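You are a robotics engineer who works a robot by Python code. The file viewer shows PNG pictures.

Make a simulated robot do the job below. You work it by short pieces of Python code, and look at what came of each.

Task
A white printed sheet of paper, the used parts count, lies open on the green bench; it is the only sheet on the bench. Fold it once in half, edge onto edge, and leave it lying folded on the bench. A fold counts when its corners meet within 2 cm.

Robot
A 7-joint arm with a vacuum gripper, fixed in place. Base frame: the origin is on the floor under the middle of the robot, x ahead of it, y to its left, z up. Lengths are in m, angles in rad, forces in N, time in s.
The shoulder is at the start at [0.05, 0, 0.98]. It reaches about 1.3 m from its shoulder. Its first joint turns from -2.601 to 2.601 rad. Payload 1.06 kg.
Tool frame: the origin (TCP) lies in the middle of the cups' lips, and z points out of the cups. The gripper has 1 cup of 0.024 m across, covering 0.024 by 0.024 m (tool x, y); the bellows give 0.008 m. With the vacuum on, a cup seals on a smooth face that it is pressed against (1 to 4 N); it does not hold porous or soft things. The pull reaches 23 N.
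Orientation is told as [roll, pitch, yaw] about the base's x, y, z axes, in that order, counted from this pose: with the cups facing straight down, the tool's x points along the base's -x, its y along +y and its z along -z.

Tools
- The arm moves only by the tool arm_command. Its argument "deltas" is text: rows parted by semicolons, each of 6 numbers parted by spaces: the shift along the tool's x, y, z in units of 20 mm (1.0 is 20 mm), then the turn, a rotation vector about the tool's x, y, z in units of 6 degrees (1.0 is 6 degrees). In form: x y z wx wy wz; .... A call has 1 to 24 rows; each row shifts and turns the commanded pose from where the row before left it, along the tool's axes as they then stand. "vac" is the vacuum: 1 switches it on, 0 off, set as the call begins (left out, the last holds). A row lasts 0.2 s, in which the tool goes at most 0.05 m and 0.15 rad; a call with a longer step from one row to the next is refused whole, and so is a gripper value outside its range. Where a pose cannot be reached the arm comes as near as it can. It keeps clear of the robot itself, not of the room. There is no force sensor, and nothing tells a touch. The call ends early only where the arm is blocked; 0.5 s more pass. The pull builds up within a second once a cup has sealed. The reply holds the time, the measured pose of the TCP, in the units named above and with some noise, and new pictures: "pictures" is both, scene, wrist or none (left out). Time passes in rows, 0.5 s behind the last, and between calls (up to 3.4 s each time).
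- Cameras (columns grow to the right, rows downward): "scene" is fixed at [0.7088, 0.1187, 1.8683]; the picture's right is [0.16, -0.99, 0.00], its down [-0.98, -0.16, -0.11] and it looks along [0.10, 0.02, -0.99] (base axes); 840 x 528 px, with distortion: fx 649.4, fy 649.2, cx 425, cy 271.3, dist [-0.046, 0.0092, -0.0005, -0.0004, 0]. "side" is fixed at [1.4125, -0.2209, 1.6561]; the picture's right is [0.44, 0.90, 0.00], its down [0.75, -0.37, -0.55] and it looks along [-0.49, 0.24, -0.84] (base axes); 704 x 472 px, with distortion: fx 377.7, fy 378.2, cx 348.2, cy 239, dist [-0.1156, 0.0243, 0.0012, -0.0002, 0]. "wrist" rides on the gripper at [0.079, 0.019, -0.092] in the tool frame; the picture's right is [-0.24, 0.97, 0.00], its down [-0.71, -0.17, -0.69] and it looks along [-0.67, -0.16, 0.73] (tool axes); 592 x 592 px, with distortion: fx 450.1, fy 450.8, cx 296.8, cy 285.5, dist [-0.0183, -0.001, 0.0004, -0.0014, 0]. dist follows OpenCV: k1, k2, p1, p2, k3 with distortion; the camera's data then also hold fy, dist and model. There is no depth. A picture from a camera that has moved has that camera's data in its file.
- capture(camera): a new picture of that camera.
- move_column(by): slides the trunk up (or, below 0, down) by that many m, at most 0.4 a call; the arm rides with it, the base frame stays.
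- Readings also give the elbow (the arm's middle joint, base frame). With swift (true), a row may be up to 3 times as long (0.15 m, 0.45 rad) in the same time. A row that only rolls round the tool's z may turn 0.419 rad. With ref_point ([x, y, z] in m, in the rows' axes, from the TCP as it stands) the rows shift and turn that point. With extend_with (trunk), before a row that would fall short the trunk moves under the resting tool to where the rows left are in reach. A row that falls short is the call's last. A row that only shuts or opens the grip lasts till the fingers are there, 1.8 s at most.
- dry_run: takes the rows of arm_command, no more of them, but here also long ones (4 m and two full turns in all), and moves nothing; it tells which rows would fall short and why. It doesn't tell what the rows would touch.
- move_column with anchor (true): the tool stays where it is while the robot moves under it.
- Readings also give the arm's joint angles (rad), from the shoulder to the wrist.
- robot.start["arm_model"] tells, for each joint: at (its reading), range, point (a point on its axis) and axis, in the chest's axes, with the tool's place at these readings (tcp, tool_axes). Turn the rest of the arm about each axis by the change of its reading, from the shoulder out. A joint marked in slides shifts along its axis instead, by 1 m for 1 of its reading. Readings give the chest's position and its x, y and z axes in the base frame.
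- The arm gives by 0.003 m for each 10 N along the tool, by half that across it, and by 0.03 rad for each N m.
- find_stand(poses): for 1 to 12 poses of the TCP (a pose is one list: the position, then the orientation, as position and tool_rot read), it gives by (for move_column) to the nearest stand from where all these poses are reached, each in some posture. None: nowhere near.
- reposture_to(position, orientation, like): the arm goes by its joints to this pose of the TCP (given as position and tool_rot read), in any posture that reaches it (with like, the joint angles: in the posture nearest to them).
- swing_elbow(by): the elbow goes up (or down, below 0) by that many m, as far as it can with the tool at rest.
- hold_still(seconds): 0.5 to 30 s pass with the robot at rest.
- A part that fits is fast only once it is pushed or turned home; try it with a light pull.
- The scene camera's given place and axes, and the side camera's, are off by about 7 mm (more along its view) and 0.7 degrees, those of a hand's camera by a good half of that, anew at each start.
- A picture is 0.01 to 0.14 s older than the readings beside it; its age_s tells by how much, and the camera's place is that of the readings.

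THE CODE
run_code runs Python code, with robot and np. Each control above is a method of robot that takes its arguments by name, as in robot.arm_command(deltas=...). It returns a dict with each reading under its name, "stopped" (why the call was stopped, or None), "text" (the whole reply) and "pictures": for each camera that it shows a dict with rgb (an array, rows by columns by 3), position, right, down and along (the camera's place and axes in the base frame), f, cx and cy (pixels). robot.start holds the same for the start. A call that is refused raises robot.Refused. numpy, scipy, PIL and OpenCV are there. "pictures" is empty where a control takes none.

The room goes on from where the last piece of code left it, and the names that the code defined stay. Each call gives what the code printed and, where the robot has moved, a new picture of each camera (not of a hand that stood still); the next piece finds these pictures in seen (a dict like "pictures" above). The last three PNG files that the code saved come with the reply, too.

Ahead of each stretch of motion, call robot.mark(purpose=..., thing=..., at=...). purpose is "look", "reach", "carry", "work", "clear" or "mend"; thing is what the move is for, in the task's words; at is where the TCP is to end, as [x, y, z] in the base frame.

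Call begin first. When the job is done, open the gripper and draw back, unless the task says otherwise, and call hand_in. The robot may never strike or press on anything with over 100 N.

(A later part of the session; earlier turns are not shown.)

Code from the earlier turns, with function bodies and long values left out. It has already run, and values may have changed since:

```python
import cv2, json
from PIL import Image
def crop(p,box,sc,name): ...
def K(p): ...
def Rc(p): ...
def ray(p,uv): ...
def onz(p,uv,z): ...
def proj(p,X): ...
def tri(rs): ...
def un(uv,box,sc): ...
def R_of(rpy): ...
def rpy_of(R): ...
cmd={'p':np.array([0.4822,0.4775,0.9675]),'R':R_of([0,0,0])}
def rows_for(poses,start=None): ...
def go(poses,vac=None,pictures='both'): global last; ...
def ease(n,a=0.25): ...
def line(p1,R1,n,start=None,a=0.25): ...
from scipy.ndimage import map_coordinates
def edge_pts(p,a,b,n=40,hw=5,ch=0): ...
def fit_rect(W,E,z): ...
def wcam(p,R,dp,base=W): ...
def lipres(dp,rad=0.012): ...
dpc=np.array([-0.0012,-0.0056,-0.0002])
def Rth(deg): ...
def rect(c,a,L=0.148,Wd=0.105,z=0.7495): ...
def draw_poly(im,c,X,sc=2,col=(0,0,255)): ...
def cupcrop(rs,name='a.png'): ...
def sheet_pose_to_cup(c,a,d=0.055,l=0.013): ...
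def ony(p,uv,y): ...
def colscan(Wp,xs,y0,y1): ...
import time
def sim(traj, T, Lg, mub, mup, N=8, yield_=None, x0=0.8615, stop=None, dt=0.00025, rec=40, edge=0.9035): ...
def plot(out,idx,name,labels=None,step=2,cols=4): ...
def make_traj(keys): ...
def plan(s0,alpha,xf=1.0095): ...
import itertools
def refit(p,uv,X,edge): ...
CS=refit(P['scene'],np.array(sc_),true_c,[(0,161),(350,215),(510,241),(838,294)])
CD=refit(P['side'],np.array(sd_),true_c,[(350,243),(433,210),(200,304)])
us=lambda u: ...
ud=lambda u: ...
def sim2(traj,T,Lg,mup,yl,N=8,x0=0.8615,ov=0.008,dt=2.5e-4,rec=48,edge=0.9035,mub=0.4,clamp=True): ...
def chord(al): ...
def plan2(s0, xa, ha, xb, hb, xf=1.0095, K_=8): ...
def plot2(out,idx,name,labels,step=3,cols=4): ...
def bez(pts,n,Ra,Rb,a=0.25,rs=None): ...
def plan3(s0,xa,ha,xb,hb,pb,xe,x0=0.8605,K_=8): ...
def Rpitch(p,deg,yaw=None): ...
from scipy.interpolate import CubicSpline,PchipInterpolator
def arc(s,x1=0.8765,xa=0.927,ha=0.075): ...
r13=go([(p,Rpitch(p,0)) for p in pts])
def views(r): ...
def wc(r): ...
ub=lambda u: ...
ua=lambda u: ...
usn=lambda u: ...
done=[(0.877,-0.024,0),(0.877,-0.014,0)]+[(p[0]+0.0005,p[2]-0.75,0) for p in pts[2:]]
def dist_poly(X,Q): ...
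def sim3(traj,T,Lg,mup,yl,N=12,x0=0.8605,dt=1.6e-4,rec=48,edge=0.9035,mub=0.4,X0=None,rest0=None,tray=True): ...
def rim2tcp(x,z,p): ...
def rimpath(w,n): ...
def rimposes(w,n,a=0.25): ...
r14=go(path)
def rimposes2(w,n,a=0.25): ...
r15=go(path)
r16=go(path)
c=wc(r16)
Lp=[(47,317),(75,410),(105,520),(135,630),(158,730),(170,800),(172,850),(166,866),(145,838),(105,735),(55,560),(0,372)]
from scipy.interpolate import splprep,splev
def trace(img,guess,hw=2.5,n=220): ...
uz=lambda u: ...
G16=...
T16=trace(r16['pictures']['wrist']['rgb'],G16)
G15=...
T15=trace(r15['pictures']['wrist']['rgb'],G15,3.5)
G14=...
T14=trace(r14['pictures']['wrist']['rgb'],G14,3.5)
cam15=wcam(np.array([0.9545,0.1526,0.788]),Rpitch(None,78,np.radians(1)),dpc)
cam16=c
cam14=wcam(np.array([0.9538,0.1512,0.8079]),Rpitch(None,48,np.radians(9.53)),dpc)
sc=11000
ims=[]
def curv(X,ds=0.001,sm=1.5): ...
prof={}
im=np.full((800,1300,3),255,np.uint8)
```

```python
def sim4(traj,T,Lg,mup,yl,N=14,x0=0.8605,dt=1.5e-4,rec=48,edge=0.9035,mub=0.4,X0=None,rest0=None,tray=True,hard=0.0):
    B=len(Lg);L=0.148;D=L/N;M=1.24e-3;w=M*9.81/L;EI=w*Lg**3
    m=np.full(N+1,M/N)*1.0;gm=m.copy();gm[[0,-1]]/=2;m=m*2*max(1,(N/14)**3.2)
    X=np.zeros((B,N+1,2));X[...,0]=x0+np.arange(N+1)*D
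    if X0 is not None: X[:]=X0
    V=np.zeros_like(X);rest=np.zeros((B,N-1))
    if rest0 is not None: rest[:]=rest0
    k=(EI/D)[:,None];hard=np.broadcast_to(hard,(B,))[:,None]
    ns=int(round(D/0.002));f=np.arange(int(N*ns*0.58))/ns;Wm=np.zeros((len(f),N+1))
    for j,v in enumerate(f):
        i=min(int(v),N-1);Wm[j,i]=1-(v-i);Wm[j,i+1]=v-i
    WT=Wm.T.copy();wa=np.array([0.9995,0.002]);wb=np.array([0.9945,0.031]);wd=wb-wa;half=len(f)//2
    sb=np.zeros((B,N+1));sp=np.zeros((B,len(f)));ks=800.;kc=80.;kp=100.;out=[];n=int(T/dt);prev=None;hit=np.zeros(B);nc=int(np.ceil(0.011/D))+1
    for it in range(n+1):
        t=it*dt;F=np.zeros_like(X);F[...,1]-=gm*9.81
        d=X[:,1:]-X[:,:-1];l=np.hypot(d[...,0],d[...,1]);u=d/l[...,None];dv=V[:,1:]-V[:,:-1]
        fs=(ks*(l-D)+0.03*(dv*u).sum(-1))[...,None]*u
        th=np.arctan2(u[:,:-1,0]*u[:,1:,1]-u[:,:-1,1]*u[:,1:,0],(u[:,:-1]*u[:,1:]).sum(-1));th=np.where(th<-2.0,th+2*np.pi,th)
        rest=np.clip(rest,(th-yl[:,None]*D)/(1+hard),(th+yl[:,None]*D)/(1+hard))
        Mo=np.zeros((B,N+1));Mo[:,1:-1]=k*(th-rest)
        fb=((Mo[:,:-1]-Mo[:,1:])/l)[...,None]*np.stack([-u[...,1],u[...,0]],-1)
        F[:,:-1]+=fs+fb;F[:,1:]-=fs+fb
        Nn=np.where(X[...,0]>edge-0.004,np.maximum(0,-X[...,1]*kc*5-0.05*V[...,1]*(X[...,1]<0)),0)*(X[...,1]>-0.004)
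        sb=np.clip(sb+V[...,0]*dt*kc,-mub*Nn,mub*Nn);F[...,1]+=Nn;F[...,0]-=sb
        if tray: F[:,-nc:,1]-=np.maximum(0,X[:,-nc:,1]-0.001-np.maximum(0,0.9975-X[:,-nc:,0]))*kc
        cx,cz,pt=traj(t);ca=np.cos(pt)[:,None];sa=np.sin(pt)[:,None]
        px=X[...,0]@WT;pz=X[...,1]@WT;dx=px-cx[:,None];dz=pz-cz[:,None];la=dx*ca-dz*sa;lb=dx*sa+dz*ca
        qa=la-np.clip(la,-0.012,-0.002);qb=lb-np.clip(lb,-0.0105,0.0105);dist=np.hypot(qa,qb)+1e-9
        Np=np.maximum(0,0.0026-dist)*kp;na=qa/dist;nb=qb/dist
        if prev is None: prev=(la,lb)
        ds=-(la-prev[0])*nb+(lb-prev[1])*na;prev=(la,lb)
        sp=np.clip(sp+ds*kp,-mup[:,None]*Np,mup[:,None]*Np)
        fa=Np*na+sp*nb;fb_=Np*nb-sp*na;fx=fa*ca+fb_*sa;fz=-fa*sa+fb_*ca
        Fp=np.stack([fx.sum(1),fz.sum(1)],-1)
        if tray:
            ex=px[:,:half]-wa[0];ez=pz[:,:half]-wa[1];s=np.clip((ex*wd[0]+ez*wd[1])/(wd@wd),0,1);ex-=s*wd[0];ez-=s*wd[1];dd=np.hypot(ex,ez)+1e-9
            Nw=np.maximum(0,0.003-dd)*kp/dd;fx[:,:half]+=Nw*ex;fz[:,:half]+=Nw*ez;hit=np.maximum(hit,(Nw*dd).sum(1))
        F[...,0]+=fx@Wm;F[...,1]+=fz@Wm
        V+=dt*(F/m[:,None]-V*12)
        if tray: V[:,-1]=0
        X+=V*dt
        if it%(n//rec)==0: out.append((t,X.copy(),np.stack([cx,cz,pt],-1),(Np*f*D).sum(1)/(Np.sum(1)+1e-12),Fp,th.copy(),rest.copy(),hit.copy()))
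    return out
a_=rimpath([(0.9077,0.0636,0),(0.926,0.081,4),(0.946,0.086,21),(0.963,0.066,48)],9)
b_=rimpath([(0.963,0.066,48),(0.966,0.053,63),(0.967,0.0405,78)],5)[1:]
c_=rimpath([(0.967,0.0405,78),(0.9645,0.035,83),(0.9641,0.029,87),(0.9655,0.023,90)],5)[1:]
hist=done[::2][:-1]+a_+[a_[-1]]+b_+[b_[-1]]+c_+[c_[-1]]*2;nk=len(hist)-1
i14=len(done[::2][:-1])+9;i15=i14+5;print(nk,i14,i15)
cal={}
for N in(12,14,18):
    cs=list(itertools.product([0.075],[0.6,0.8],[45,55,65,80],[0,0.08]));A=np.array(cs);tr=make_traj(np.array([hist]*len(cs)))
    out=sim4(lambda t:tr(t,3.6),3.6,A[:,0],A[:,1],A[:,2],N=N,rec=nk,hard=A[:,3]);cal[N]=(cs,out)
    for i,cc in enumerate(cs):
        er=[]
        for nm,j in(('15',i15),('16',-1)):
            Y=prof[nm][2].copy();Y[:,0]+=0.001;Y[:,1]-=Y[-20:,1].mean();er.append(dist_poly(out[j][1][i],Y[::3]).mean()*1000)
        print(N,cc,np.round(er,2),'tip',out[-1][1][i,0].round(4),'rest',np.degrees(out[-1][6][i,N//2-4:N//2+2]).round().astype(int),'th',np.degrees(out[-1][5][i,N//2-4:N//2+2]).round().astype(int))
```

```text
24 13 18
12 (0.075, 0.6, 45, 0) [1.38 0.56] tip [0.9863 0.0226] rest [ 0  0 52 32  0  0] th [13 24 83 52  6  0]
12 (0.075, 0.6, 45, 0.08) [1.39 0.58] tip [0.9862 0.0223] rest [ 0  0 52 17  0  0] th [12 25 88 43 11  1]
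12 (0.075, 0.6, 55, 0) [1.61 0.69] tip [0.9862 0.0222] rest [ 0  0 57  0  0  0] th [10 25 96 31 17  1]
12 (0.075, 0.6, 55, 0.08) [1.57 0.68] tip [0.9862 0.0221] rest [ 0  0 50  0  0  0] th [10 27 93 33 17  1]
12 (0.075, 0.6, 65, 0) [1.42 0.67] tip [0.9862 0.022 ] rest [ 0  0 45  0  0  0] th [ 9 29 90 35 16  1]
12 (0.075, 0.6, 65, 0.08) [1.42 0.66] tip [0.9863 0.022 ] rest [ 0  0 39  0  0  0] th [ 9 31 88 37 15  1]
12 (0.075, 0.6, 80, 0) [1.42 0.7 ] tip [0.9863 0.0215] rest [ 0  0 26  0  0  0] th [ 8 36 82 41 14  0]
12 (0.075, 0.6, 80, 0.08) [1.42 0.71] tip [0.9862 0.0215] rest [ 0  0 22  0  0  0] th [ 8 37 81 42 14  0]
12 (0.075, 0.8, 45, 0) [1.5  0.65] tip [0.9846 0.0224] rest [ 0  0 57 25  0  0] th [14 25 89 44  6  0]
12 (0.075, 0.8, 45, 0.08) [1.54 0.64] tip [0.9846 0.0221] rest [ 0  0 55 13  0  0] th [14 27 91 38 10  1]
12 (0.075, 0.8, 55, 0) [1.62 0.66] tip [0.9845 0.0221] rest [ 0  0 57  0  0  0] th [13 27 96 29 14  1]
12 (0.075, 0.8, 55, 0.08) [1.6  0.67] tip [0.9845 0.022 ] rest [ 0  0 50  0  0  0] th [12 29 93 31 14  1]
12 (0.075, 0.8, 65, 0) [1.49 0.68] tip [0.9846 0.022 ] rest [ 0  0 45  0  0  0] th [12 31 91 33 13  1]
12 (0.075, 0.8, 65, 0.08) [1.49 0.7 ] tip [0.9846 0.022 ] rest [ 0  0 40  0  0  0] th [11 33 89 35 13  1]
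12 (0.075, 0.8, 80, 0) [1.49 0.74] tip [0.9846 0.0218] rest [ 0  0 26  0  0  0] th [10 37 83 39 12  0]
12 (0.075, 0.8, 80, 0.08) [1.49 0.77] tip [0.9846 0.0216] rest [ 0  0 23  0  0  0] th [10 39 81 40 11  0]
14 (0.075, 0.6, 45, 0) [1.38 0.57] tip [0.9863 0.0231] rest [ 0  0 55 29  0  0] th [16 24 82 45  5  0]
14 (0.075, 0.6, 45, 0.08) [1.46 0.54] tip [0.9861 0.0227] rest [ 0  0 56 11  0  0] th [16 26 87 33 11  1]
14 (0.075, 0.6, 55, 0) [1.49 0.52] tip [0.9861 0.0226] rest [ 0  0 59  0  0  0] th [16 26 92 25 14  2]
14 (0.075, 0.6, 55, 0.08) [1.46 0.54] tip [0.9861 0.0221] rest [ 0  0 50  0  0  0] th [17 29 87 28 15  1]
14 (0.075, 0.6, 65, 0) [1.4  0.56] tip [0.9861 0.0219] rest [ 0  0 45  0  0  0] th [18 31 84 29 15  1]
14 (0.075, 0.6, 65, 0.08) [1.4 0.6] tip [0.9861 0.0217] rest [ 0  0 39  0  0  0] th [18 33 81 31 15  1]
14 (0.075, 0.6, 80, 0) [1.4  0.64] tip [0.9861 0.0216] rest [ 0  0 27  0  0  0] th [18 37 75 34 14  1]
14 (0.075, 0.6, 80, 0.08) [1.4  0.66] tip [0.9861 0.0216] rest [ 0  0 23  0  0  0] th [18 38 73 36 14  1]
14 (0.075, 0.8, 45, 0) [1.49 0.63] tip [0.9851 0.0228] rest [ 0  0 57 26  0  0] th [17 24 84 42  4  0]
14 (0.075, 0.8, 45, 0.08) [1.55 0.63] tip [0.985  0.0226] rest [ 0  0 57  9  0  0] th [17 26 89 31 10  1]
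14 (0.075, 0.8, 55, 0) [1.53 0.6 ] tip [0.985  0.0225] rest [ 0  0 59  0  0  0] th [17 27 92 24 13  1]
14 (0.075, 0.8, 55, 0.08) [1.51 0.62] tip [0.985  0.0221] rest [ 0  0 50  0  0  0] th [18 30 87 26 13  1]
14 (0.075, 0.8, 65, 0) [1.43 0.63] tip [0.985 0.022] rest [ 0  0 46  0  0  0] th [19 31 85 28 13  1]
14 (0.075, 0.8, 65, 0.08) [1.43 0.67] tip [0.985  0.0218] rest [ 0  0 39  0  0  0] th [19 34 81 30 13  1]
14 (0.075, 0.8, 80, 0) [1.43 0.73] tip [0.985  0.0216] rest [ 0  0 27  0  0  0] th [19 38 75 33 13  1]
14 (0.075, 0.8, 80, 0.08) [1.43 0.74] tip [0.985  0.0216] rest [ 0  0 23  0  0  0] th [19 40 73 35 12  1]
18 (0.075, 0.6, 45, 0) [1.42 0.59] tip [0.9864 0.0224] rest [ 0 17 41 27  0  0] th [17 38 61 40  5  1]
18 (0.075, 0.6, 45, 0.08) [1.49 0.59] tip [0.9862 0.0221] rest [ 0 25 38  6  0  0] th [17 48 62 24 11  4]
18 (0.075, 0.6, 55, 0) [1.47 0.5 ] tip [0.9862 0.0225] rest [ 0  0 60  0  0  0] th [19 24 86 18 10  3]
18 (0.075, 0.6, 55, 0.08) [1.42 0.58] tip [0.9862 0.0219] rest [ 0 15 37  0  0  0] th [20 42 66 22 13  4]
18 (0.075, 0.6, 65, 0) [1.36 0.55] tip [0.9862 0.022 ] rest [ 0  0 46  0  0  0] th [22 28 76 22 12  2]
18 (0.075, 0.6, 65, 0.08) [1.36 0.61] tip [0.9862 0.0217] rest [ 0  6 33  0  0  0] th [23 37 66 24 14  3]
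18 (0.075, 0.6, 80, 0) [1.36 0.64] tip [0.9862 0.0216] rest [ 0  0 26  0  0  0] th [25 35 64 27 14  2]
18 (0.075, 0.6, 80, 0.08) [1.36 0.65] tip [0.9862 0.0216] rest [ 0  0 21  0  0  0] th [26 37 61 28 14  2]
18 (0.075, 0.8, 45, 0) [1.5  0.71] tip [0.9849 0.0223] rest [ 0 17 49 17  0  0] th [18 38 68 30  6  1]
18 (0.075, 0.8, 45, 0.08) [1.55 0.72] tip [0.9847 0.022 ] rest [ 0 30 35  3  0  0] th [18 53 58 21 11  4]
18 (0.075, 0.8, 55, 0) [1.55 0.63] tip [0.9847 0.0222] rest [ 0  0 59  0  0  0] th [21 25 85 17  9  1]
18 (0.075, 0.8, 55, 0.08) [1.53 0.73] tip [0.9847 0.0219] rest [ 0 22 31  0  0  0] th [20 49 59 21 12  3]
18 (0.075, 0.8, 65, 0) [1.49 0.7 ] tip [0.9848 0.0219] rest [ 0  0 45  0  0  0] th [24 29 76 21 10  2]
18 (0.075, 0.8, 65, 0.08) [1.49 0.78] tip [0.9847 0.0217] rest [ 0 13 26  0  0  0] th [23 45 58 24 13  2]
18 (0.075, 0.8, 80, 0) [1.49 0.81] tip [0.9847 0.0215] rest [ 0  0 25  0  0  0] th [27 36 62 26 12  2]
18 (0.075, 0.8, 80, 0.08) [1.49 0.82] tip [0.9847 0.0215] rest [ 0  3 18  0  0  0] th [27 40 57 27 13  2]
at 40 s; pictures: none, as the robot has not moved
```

```python
def tcpath(w,n):
    w=np.array(w,float);u=np.r_[0,np.cumsum(np.linalg.norm(np.diff(w[:,:2],axis=0),axis=1)+np.abs(np.diff(w[:,2]))*0.0002)]
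    return [(np.interp(v,u,w[:,0]),np.interp(v,u,w[:,1]),np.radians(np.interp(v,u,w[:,2]))) for v in np.linspace(0,u[-1],n)]
s0=(0.9535,0.023,90)
C=[[s0,(0.9615,0.023,90),(0.9630,0.012,90),(0.9645,0.002,90)],
   [s0,(0.9555,0.027,90),(0.9615,0.027,90),(0.9630,0.012,90),(0.9645,0.002,90)],
   [s0,(0.9555,0.027,90),(0.9615,0.027,90),(0.9670,0.012,90),(0.9700,0.002,90)],
   [s0,(0.9555,0.027,90),(0.9615,0.027,100),(0.9640,0.014,112),(0.9645,0.006,112),(0.9645,0.002,90)],
   [s0,(0.9545,0.002,90)]]
st_={}
for N in(14,18):
    cs0,o0=cal[N];par=[i for i,cc in enumerate(cs0) if cc[2] in(55,65) and (cc[3]==0 or cc[2]==55)]
    cs=list(itertools.product(range(len(C)),par));A=np.array([cs0[p] for _,p in cs]);ii=[p for _,p in cs]
    tr=make_traj(np.array([tcpath(C[k],25) for k,_ in cs]))
    out=sim4(lambda t:tr(t,1.4),1.6,A[:,0],A[:,1],A[:,2],N=N,rec=16,hard=A[:,3],X0=o0[-1][1][ii],rest0=o0[-1][6][ii]);st_[N]=(cs,A,out)
    sN=np.arange(1,N)*148/N
    for i,(k,p) in enumerate(cs):
        r_=out[-1][6][i];print(N,k,cs0[p][1:],'tip',out[-1][1][i,0].round(4),'rest',np.degrees(r_[N//2-5:N//2+2]).round().astype(int),'centroid',round((r_*sN).sum()/r_.sum(),1),'hit',out[-1][7][i].round(2))
cs,A,out=st_[14]
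plot2(out,[i for i,(k,p) in enumerate(cs) if A[i,2]==55 and A[i,3]==0],'a.png',[str((k,A[i,1])) for i,(k,p) in enumerate(cs)],step=2,cols=4)
```

```text
14 0 (0.6, 55, 0) tip [ 0.9881 -0.    ] rest [  0   0   0 116   0   0   0] centroid 63.4 hit 0.02
14 0 (0.6, 55, 0.08) tip [0.9963 0.    ] rest [ 0  0  0 69 50  0  0] centroid 67.9 hit 0.02
14 0 (0.6, 65, 0) tip [ 0.9882 -0.    ] rest [  0   0   0 106   0   0   0] centroid 63.4 hit 0.02
14 0 (0.8, 55, 0) tip [ 0.9882 -0.    ] rest [  0   0   0 117   0   0   0] centroid 63.4 hit 0.0
14 0 (0.8, 55, 0.08) tip [0.9955 0.    ] rest [ 0  0  0 72 45  0  0] centroid 67.5 hit 0.0
14 0 (0.8, 65, 0) tip [ 0.9896 -0.    ] rest [  0   0   0 104   0   0   0] centroid 63.4 hit 0.0
14 1 (0.6, 55, 0) tip [ 0.988 -0.   ] rest [  0   0   0 116   0   0   0] centroid 63.4 hit 0.01
14 1 (0.6, 55, 0.08) tip [0.9951 0.    ] rest [ 0  0  0 74 43  0  0] centroid 67.3 hit 0.02
14 1 (0.6, 65, 0) tip [ 0.9882 -0.    ] rest [  0   0   0 106   0   0   0] centroid 63.4 hit 0.02
14 1 (0.8, 55, 0) tip [ 0.9882 -0.    ] rest [  0   0   0 117   0   0   0] centroid 63.4 hit 0.02
14 1 (0.8, 55, 0.08) tip [0.9954 0.    ] rest [ 0  0  0 73 45  0  0] centroid 67.4 hit 0.02
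14 1 (0.8, 65, 0) tip [ 0.9896 -0.    ] rest [  0   0   0 104   0   0   0] centroid 63.4 hit 0.02
14 2 (0.6, 55, 0) tip [ 0.989 -0.   ] rest [  0   0   0 108   0   0   0] centroid 63.4 hit 0.02
14 2 (0.6, 55, 0.08) tip [ 0.9994 -0.0002] rest [ 0  0  0 52 62  0  0] centroid 69.2 hit 0.08
14 2 (0.6, 65, 0) tip [ 0.9901 -0.    ] rest [ 0  0  0 94  1  0  0] centroid 63.5 hit 0.02
14 2 (0.8, 55, 0) tip [ 0.9978 -0.0001] rest [ 0  0  0 74 56  0  0] centroid 68.0 hit 0.03
14 2 (0.8, 55, 0.08) tip [ 1.0006 -0.0002] rest [ 0  0  0 50 67  0  0] centroid 69.5 hit 0.11
14 2 (0.8, 65, 0) tip [ 0.9992 -0.0002] rest [ 0  0  0 60 56  0  0] centroid 68.6 hit 0.08
14 3 (0.6, 55, 0) tip [ 0.9881 -0.    ] rest [  0   0   0 117   0   0   0] centroid 63.4 hit 0.01
14 3 (0.6, 55, 0.08) tip [0.9965 0.    ] rest [ 0  0  0 68 51  0  0] centroid 68.0 hit 0.01
14 3 (0.6, 65, 0) tip [ 0.9882 -0.    ] rest [  0   0   0 106   0   0   0] centroid 63.4 hit 0.01
14 3 (0.8, 55, 0) tip [ 0.9882 -0.    ] rest [  0   0   0 117   0   0   0] centroid 63.4 hit 0.0
14 3 (0.8, 55, 0.08) tip [0.9955 0.    ] rest [ 0  0  0 72 46  0  0] centroid 67.5 hit 0.0
14 3 (0.8, 65, 0) tip [0.9944 0.    ] rest [ 0  0  0 79 33  0  0] centroid 66.5 hit 0.0
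14 4 (0.6, 55, 0) tip [ 0.9871 -0.    ] rest [  0   0   0 127   0   0   0] centroid 63.4 hit 0.0
14 4 (0.6, 55, 0.08) tip [ 0.9871 -0.    ] rest [  0   0   0 114   0   0   0] centroid 63.4 hit 0.0
14 4 (0.6, 65, 0) tip [ 0.9871 -0.    ] rest [  0   0   0 119   0   0   0] centroid 63.4 hit 0.0
14 4 (0.8, 55, 0) tip [ 0.9866 -0.    ] rest [  0   0   0 127   0   0   0] centroid 63.4 hit 0.0
14 4 (0.8, 55, 0.08) tip [ 0.9864 -0.    ] rest [  0   0   0 114   0   0   0] centroid 63.4 hit 0.0
14 4 (0.8, 65, 0) tip [ 0.9865 -0.    ] rest [  0   0   0 118   0   0   0] centroid 63.4 hit 0.0
18 0 (0.6, 55, 0) tip [ 0.9931 -0.    ] rest [  0   0   0 121   0   0   0] centroid 65.8 hit 0.03
18 0 (0.6, 55, 0.08) tip [0.9955 0.    ] rest [ 0  0 15 81 25  0  0] centroid 66.4 hit 0.02
18 0 (0.6, 65, 0) tip [ 0.9933 -0.    ] rest [  0   0   0 112   0   0   0] centroid 65.8 hit 0.03
18 0 (0.8, 55, 0) tip [ 0.9933 -0.    ] rest [  0   0   0 121   0   0   0] centroid 65.8 hit 0.0
18 0 (0.8, 55, 0.08) tip [0.9947 0.    ] rest [ 0  0 22 81 18  0  0] centroid 65.5 hit 0.0
18 0 (0.8, 65, 0) tip [ 0.9944 -0.    ] rest [  0   0   0 109   0   0   0] centroid 65.8 hit 0.0
18 1 (0.6, 55, 0) tip [ 0.9931 -0.    ] rest [  0   0   0 121   0   0   0] centroid 65.8 hit 0.02
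18 1 (0.6, 55, 0.08) tip [0.9934 0.    ] rest [ 0  0 15 93  6  0  0] centroid 65.1 hit 0.03
18 1 (0.6, 65, 0) tip [ 0.9933 -0.    ] rest [  0   0   0 112   0   0   0] centroid 65.8 hit 0.03
18 1 (0.8, 55, 0) tip [ 0.9933 -0.    ] rest [  0   0   0 122   0   0   0] centroid 65.8 hit 0.02
18 1 (0.8, 55, 0.08) tip [0.9946 0.    ] rest [ 0  0 22 82 17  0  0] centroid 65.5 hit 0.02
18 1 (0.8, 65, 0) tip [ 0.9945 -0.    ] rest [  0   0   0 109   0   0   0] centroid 65.8 hit 0.02
18 2 (0.6, 55, 0) tip [ 0.9929 -0.    ] rest [  0   0   0 115   0   0   0] centroid 65.8 hit 0.02
18 2 (0.6, 55, 0.08) tip [ 0.998  -0.0001] rest [ 0  0 15 57 44  0  0] centroid 67.8 hit 0.04
18 2 (0.6, 65, 0) tip [ 0.9938 -0.    ] rest [  0   0   0 103   0   0   0] centroid 65.8 hit 0.04
18 2 (0.8, 55, 0) tip [ 0.994 -0.   ] rest [  0   0   0 113   0   0   0] centroid 65.8 hit 0.03
18 2 (0.8, 55, 0.08) tip [ 0.9992 -0.0002] rest [ 0  0 22 45 54  0  0] centroid 68.0 hit 0.08
18 2 (0.8, 65, 0) tip [ 0.9943 -0.    ] rest [  0   0   0 103   0   0   0] centroid 65.8 hit 0.03
18 3 (0.6, 55, 0) tip [ 0.9932 -0.    ] rest [  0   0   0 121   0   0   0] centroid 65.8 hit 0.02
18 3 (0.6, 55, 0.08) tip [0.9962 0.    ] rest [ 0  0 15 76 31  0  0] centroid 66.8 hit 0.01
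18 3 (0.6, 65, 0) tip [ 0.9932 -0.    ] rest [  0   0   0 112   0   0   0] centroid 65.8 hit 0.01
18 3 (0.8, 55, 0) tip [ 0.9935 -0.    ] rest [  0   0   0 121   0   0   0] centroid 65.8 hit 0.0
18 3 (0.8, 55, 0.08) tip [0.9949 0.    ] rest [ 0  0 22 80 20  0  0] centroid 65.6 hit 0.0
18 3 (0.8, 65, 0) tip [ 0.9947 -0.    ] rest [  0   0   0 109   0   0   0] centroid 65.8 hit 0.0
18 4 (0.6, 55, 0) tip [ 0.9914 -0.    ] rest [  0   0   0 132   0   0   0] centroid 65.8 hit 0.0
18 4 (0.6, 55, 0.08) tip [0.9871 0.    ] rest [ 0  0 39 88  0  0  0] centroid 63.2 hit 0.0
18 4 (0.6, 65, 0) tip [ 0.9911 -0.    ] rest [  0   0   0 125   0   0   0] centroid 65.8 hit 0.0
18 4 (0.8, 55, 0) tip [0.986 0.   ] rest [ 0  0 51 89  0  0  0] centroid 62.8 hit 0.0
18 4 (0.8, 55, 0.08) tip [0.9855 0.    ] rest [ 0  0 52 75  0  0  0] centroid 62.4 hit 0.0
18 4 (0.8, 65, 0) tip [0.986 0.   ] rest [ 0  0 45 83  0  0  0] centroid 62.9 hit 0.0
at 40 s; pictures: a.png
```

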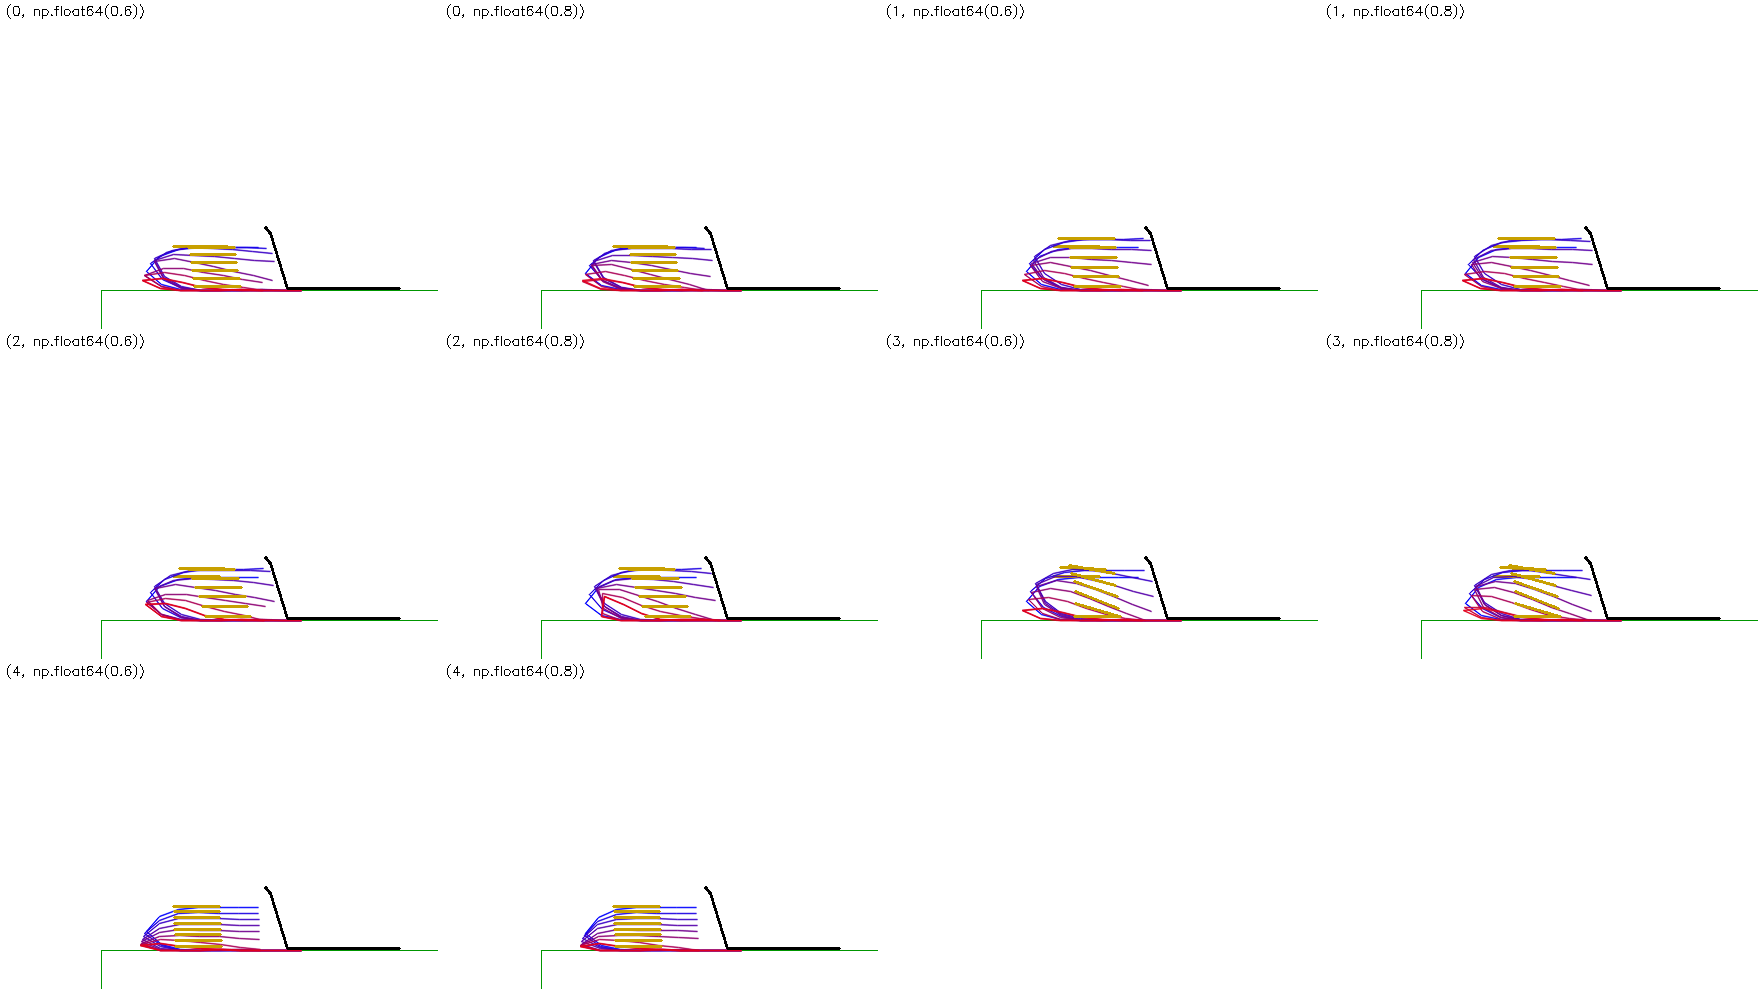

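```python
import os
print(os.cpu_count())
def backpath(w,n=31):
    # waypoints of the cup's rear rim (x,z,pitch)
    w=np.array(w,float);u=np.r_[0,np.cumsum(np.linalg.norm(np.diff(w[:,:2],axis=0),axis=1)+np.abs(np.diff(w[:,2]))*0.0002)];o=[]
    for v in np.linspace(0,u[-1],n):
        x,z,p=[np.interp(v,u,w[:,k]) for k in range(3)];p=np.radians(p);o.append((x+0.012*np.sin(p),z+0.012*np.cos(p),p))
    return o
b0=(0.9415,0.023,90)
C=[]
for xB,zB in((0.950,0.032),(0.957,0.033),(0.964,0.034)):
    for xC,zC in((0.958,0.008),(0.964,0.008),(0.970,0.008)):
        C.append([b0,(0.940,0.031,60),(xB,zB,45),((xB+xC)/2+0.002,0.02,48),(xC,zC,50)])
def run(C,Ns=(14,18),T=2.0,show=True,pf=backpath):
    res={}
    for N in Ns:
        cs0,o0=cal[N];par=[i for i,cc in enumerate(cs0) if cc[2]==55 and (cc[3]==0 or cc[1]==0.8)]
        cs=list(itertools.product(range(len(C)),par));A=np.array([cs0[p] for _,p in cs]);ii=[p for _,p in cs]
        tr=make_traj(np.array([pf(C[k]) for k,_ in cs]))
        out=sim4(lambda t:tr(t,T-0.2),T,A[:,0],A[:,1],A[:,2],N=N,rec=20,hard=A[:,3],X0=o0[-1][1][ii],rest0=o0[-1][6][ii]);res[N]=(cs,A,out)
        sN=np.arange(1,N)*148/N
        if show:
            for i,(k,p) in enumerate(cs):
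                r_=out[-1][6][i];print(N,k,cs0[p][1:],'tip',out[-1][1][i,0].round(3),'rest',np.degrees(r_[N//2-6:N//2+3]).round().astype(int),'cen',round((r_.clip(0)*sN).sum()/r_.clip(0).sum(),1),'s',round(out[-1][3][i]*1000))
    return res
t0=time.time();res=run(C);print(time.time()-t0)
cs,A,out=res[14]
plot2(out,[i for i,(k,p) in enumerate(cs) if A[i,1]==0.8 and A[i,3]==0],'a.png',[str(k) for i,(k,p) in enumerate(cs)],step=2,cols=3)
```

```text
2
14 0 (0.6, 55, 0) tip [0.993 0.033] rest [ 0  0  0  0 59 64  0  0  0] cen 68.9 s 44
14 0 (0.8, 55, 0) tip [0.992 0.032] rest [ 0  0  0  0 59 63  0  0  0] cen 68.9 s 43
14 0 (0.8, 55, 0.08) tip [0.992 0.033] rest [ 0  0  0  0 50 59  0  0  0] cen 69.2 s 43
14 1 (0.6, 55, 0) tip [0.994 0.035] rest [ 0  0  0  0 59 70  0  0  0] cen 69.2 s 41
14 1 (0.8, 55, 0) tip [0.995 0.036] rest [ 0  0  0  0 59 70  0  0  0] cen 69.2 s 42
14 1 (0.8, 55, 0.08) tip [0.995 0.036] rest [ 0  0  0  0 50 66  0  0  0] cen 69.4 s 42
14 2 (0.6, 55, 0) tip [0.995 0.039] rest [ 0  0  0  0 59 61  7  0  0] cen 69.7 s 39
14 2 (0.8, 55, 0) tip [0.996 0.039] rest [ 0  0  0  0 59 59 13  0  0] cen 70.3 s 41
14 2 (0.8, 55, 0.08) tip [0.996 0.04 ] rest [ 0  0 -1  0 50 52 18  0  0] cen 71.2 s 41
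14 3 (0.6, 55, 0) tip [0.992 0.032] rest [ 0  0  0  0 59 61  0  0  0] cen 68.8 s 43
14 3 (0.8, 55, 0) tip [0.992 0.032] rest [ 0  0  0  0 59 62  0  0  0] cen 68.9 s 43
14 3 (0.8, 55, 0.08) tip [0.992 0.033] rest [ 0  0  0  0 50 59  0  0  0] cen 69.1 s 43
14 4 (0.6, 55, 0) tip [0.994 0.035] rest [ 0  0  0  0 59 69  0  0  0] cen 69.1 s 41
14 4 (0.8, 55, 0) tip [0.995 0.036] rest [ 0  0  0  0 59 70  0  0  0] cen 69.2 s 42
14 4 (0.8, 55, 0.08) tip [0.995 0.036] rest [ 0  0  0  0 50 66  0  0  0] cen 69.4 s 42
14 5 (0.6, 55, 0) tip [0.995 0.039] rest [ 0  0  0  0 59 57 12  0  0] cen 70.1 s 40
14 5 (0.8, 55, 0) tip [0.996 0.039] rest [ 0  0 -2  0 59 50 21  0  0] cen 70.9 s 41
14 5 (0.8, 55, 0.08) tip [0.996 0.04 ] rest [ 0  0 -2  0 50 47 21  0  0] cen 71.4 s 41
14 6 (0.6, 55, 0) tip [0.996 0.   ] rest [ 0  0  0  0 61 59  0  0  0] cen 68.7 s 40
14 6 (0.8, 55, 0) tip [0.992 0.032] rest [ 0  0  0  0 59 55 10  0  0] cen 69.8 s 43
14 6 (0.8, 55, 0.08) tip [0.992 0.032] rest [ 0  0  0  0 50 58  0  0  0] cen 69.1 s 43
14 7 (0.6, 55, 0) tip [0.994 0.036] rest [ 0  0  0  0 59 53 23  0  0] cen 71.1 s 42
14 7 (0.8, 55, 0) tip [0.994 0.036] rest [ 0  0  0  0 59 53 25  0  0] cen 71.3 s 43
14 7 (0.8, 55, 0.08) tip [0.995 0.036] rest [ 0  0  0  0 50 58 14  0  0] cen 70.9 s 43
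14 8 (0.6, 55, 0) tip [0.996 0.04 ] rest [ 0  0 -6  0 59 29 44  0  0] cen 72.8 s 42
14 8 (0.8, 55, 0) tip [0.996 0.04 ] rest [ 0  0 -7  0 59 28 46  0  0] cen 72.9 s 41
14 8 (0.8, 55, 0.08) tip [0.996 0.04 ] rest [ 0  0 -3  0 50 43 27  0  0] cen 71.9 s 41
18 0 (0.6, 55, 0) tip [0.993 0.033] rest [ 0  0  0  0 60 60  0  0  0] cen 69.9 s 44
18 0 (0.8, 55, 0) tip [0.992 0.033] rest [ 0  0  0  0 59 55  0  0  0] cen 69.8 s 43
18 0 (0.8, 55, 0.08) tip [ 0.997 -0.   ] rest [ 0  0  0 22 42 55  0  0  0] cen 68.1 s 41
18 1 (0.6, 55, 0) tip [0.994 0.035] rest [ 0  0  0  0 60 63  0  0  0] cen 70.0 s 41
18 1 (0.8, 55, 0) tip [0.994 0.035] rest [ 0  0  0  0 59 64  0  0  0] cen 70.1 s 41
18 1 (0.8, 55, 0.08) tip [0.994 0.035] rest [ 0  0  0 22 31 65  0  0  0] cen 68.8 s 42
18 2 (0.6, 55, 0) tip [0.995 0.038] rest [ 0  0  0  0 60 58  3  0  0] cen 70.1 s 38
18 2 (0.8, 55, 0) tip [0.995 0.039] rest [ 0  0  0  0 59 51 18  0  0] cen 71.4 s 39
18 2 (0.8, 55, 0.08) tip [0.995 0.039] rest [ 0 -3  0 22 31 47 23  0  0] cen 70.6 s 40
18 3 (0.6, 55, 0) tip [0.993 0.033] rest [ 0  0  0  0 60 59  0  0  0] cen 69.9 s 44
18 3 (0.8, 55, 0) tip [0.992 0.032] rest [ 0  0  0  0 59 55  0  0  0] cen 69.7 s 43
18 3 (0.8, 55, 0.08) tip [ 0.997 -0.   ] rest [ 0  0  0 22 40 56  0  0  0] cen 68.2 s 41
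18 4 (0.6, 55, 0) tip [0.994 0.035] rest [ 0  0  0  0 60 63  0  0  0] cen 70.0 s 41
18 4 (0.8, 55, 0) tip [0.994 0.035] rest [ 0  0  0  0 59 64  0  0  0] cen 70.1 s 41
18 4 (0.8, 55, 0.08) tip [0.994 0.035] rest [ 0  0  0 22 31 65  0  0  0] cen 68.8 s 42
18 5 (0.6, 55, 0) tip [0.996 0.041] rest [ 0 -5  0  0 60  0 66  0  0] cen 74.4 s 43
18 5 (0.8, 55, 0) tip [0.996 0.04 ] rest [ 0 -5  0  0 59  5 58  0  0] cen 73.9 s 41
18 5 (0.8, 55, 0.08) tip [0.995 0.039] rest [ 0 -4  0 22 31 43 25  0  0] cen 70.7 s 40
18 6 (0.6, 55, 0) tip [0.993 0.033] rest [ 0  0  0  0 61 45 14  0  0] cen 70.8 s 44
18 6 (0.8, 55, 0) tip [0.992 0.032] rest [ 0  0  0  0 60 53  0  0  0] cen 69.7 s 43
18 6 (0.8, 55, 0.08) tip [ 0.997 -0.   ] rest [ 0  0  0 22 41 54  3  0  0] cen 68.4 s 41
18 7 (0.6, 55, 0) tip [0.995 0.036] rest [ 0  0  0  0 60 35 35  0  0] cen 72.5 s 44
18 7 (0.8, 55, 0) tip [0.995 0.036] rest [ 0  0  0  0 59 38 32  0  0] cen 72.3 s 43
18 7 (0.8, 55, 0.08) tip [0.994 0.035] rest [ 0  0  0 22 31 58 13  0  0] cen 69.9 s 42
18 8 (0.6, 55, 0) tip [0.996 0.041] rest [ 0 -5  0  0 60  0 65  0  0] cen 74.3 s 43
18 8 (0.8, 55, 0) tip [0.996 0.04 ] rest [ 0 -5  0  0 59  0 62  0  0] cen 74.2 s 41
18 8 (0.8, 55, 0.08) tip [0.996 0.039] rest [ 0 -5  0 22 31 37 35  0  0] cen 71.4 s 41
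15.756037950515747
at 40 s; pictures: a.png
```

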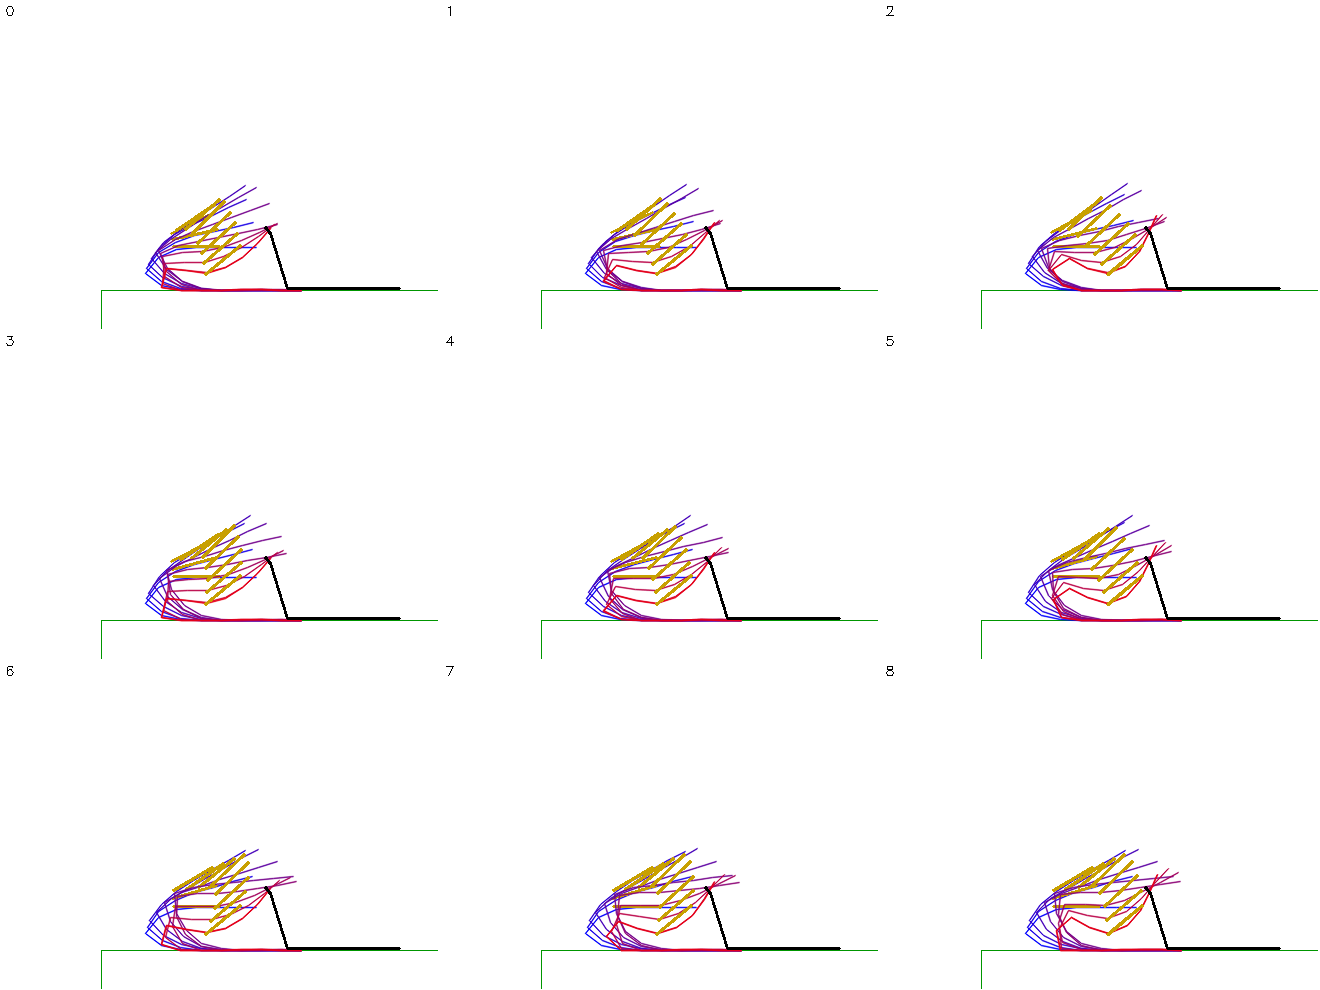

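```python
def backposes(w,n,a=0.25,ya=-1.0):
    w=np.array(w,float);u=np.r_[0,np.cumsum(np.linalg.norm(np.diff(w[:,:2],axis=0),axis=1)+np.abs(np.diff(w[:,2]))*0.0005)];s=PchipInterpolator(u,w);o=[]
    for v in ease(n,a)*u[-1]:
        x,z,pd=s(v);R=Rpitch(None,pd,np.radians(ya));o.append((np.array([x,yb,z+0.75])+0.012*R[:,1],R))
    return o
bk_=cmd['p']-0.012*cmd['R'][:,1];yb=bk_[1];print(bk_)
path=backposes([(bk_[0],0.023,90),(0.9385,0.026,78),(0.9390,0.031,60),(0.949,0.033,50),(0.960,0.033,46),(0.9625,0.027,46)],13,0.2)
robot.mark(purpose="mend",thing="sheet of paper",at=[float(v) for v in path[-1][0]])
r17=go(path);views(r17)
```

```text
[0.9405 0.1537 0.773 ]
clock: 43.0
position: [0.9707, 0.1528, 0.7859]
tool_rot: [0.771, 0.004, -1.59]
joint angles: [-0.195, 1.503, 0.164, 0.159, -0.215, -0.756, 1.885]
elbow: [0.7387, 0.1348, 0.9311]
joints allow a turn about the tool's z of: [1.047, -4.887]
trunk travel left (down, up): [-0.475, 0.235]
chest position: [-0.0006, 0.0005, 0.9796]
chest axes: [[1.0, 0.0, -0.0001], [0.0, 1.0, -0.0001], [0.0001, 0.0001, 1.0]]
cmd [0.9711 0.1535 0.7853] [ 0.7679 -0.     -1.5882] err [-0.0004 -0.0007  0.0006] stopped None
at 43 s; pictures: scene, wrist, side, a.png, b.png
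```

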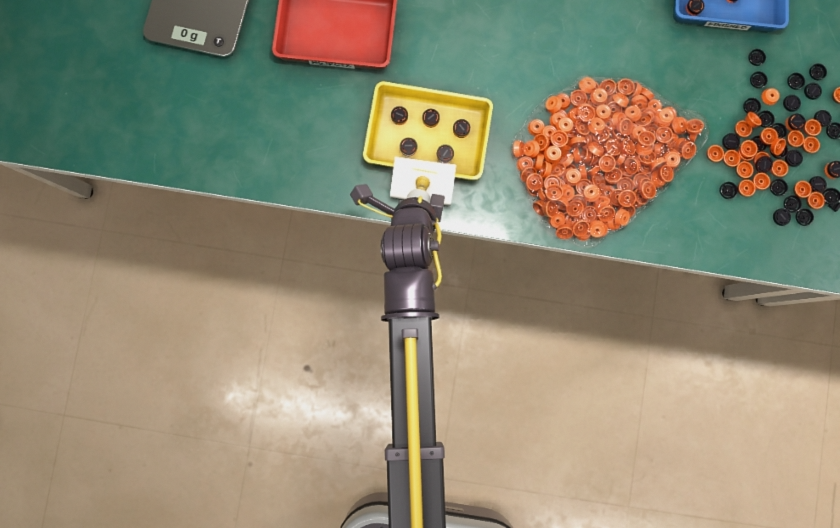

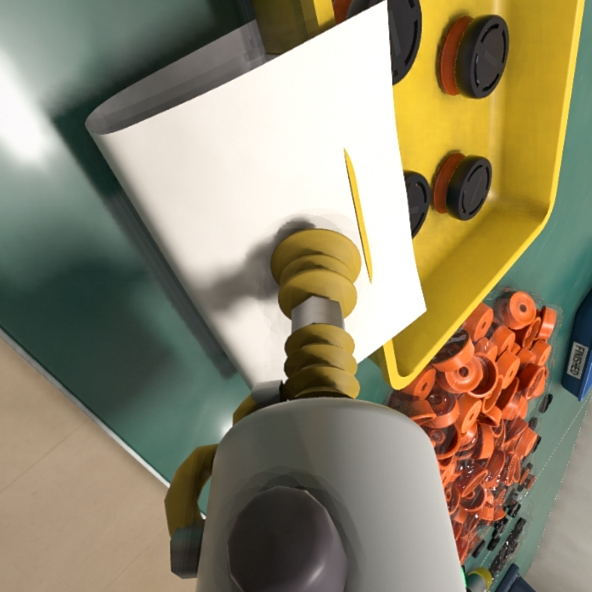

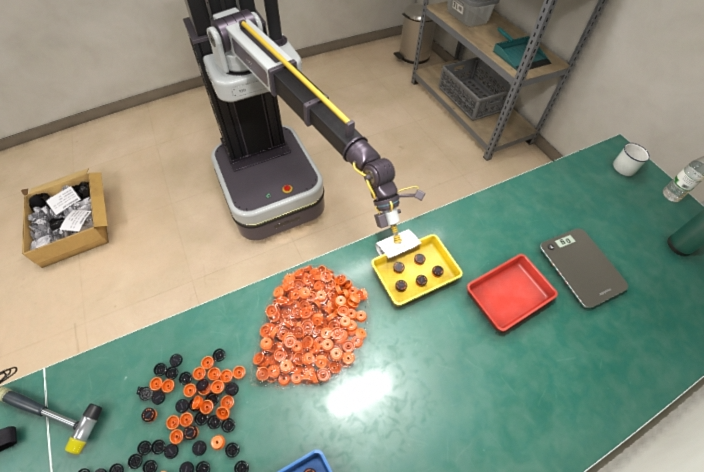

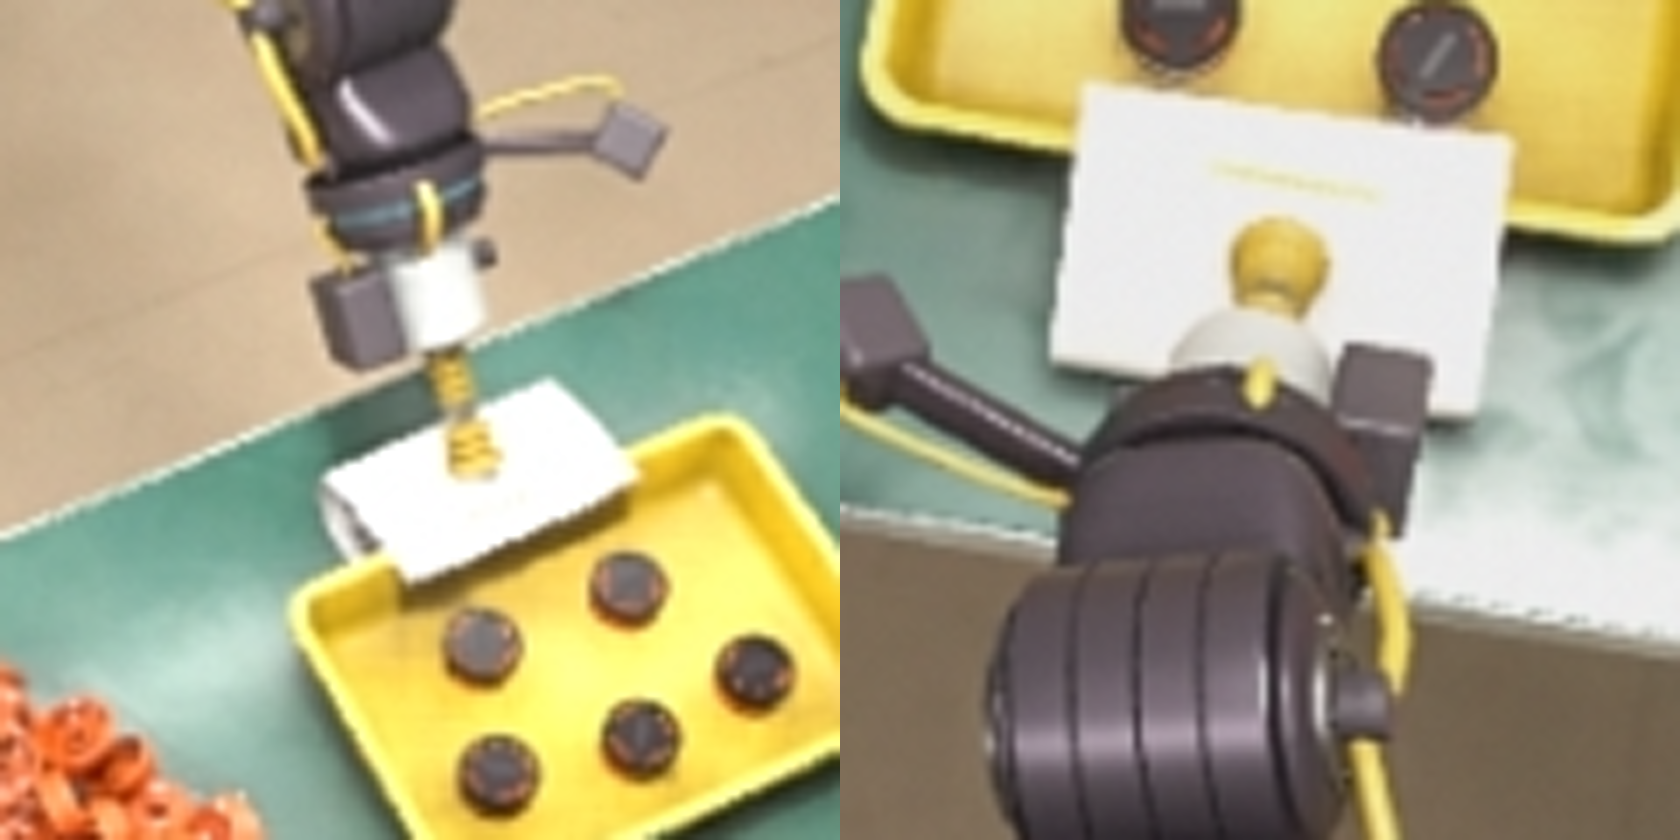

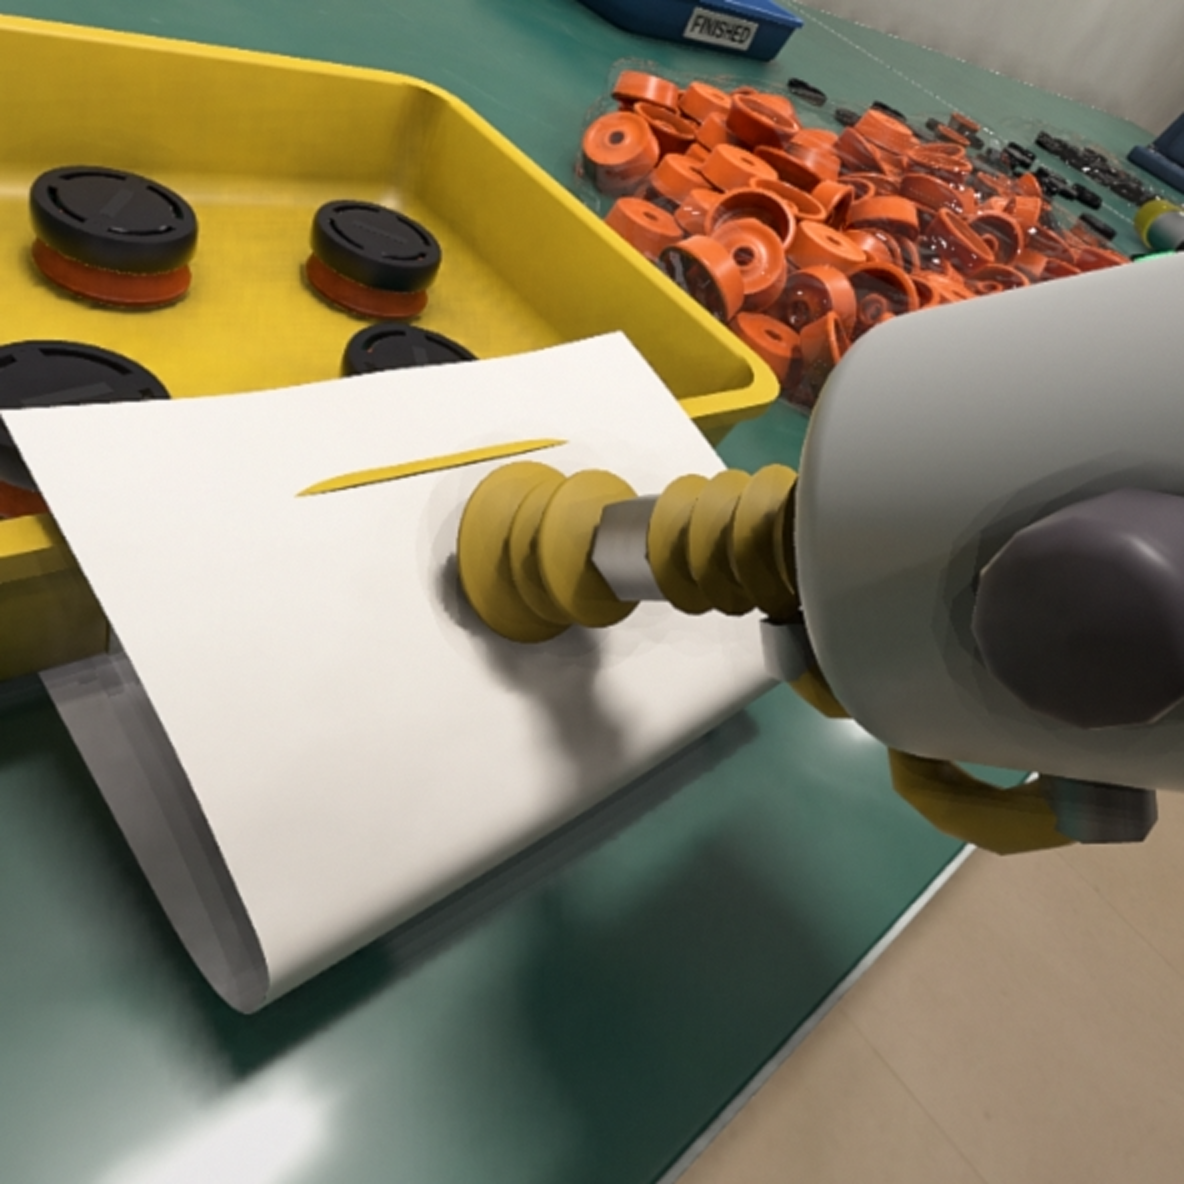

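```python
c=wc(r17)
TL=tri([ray(c,ub((1,411))),ray(CD,ua((640,477))),ray(CS,usn((1085,82)))]);TR=tri([ray(c,ub((621,331))),ray(CD,ua((408,585))),ray(CS,usn((1515,138)))])
print(TL,TR)
G17=[ub(u) for u in[(3,414),(50,515),(110,630),(165,725),(210,810),(245,890),(265,960),(269,995),(260,1008),(246,1012),(225,998),(190,950),(150,880),(100,785),(42,678)]]
T17=trace(r17['pictures']['wrist']['rgb'],G17,3)
def showprof(items,name='a.png'):
    im=np.full((700,1300,3),255,np.uint8);sc=11000
    for nm,T_,cm,y_,col in items:
        X=np.array([ony(cm,u,y_)[[0,2]] for u in T_]);s,a,Y=curv(X);prof[nm]=(s,a,Y);print(nm,np.round(np.unwrap(a,period=360)[::4]).astype(int),X[0],X[-1],s[-1])
        for q in X: cv2.circle(im,(int((q[0]-0.91)*sc),int(680-(q[1]-0.747)*sc)),2,col,-1)
    cv2.line(im,(0,int(680-.003*sc)),(1300,int(680-.003*sc)),(0,0,0),1);Image.fromarray(im).save(name)
cam17=c
showprof([('16',T16,cam16,0.2043,(255,0,0)),('17',T17,c,0.2040,(0,0,255))])
print('poke',[onz(c,ub(u),0.783) for u in[(297,495),(430,470),(568,441)]],'rim',[onz(c,ub(u),0.783) for u in[(0,560),(60,545),(700,418)]])
```

```text
(array([1.0078, 0.2048, 0.7892]), [np.float64(0.0004181244310505549), np.float64(0.0004894084024444635), np.float64(0.0007700312943772084)]) (array([1.0107, 0.0998, 0.7902]), [np.float64(0.00040008556013188613), np.float64(0.0001783894641184479), np.float64(0.0004558811661060896)])
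16 [179 178 180 178 179 179 180 181 184 186 191 194 202 210 221 241 278 322
 335 344 352 356 358 360 360 359 358 358 359 360 362] [0.9868 0.7716] [0.9834 0.75  ] 0.121
17 [194 187 185 185 185 186 185 185 185 187 190 191 191 191 195 205 207 223
 252 281 288 302 318 334 345 353 358 359 360 359 359 359 359 359 360 360] [1.0101 0.7862] [0.9986 0.751 ] 0.14
poke [array([0.9919, 0.1759, 0.783 ]), array([0.9917, 0.1547, 0.783 ]), array([0.992, 0.126, 0.783])] rim [array([0.9911, 0.2104, 0.783 ]), array([0.9915, 0.2044, 0.783 ]), array([0.9913, 0.0905, 0.783 ])]
at 43 s; pictures: a.png
```

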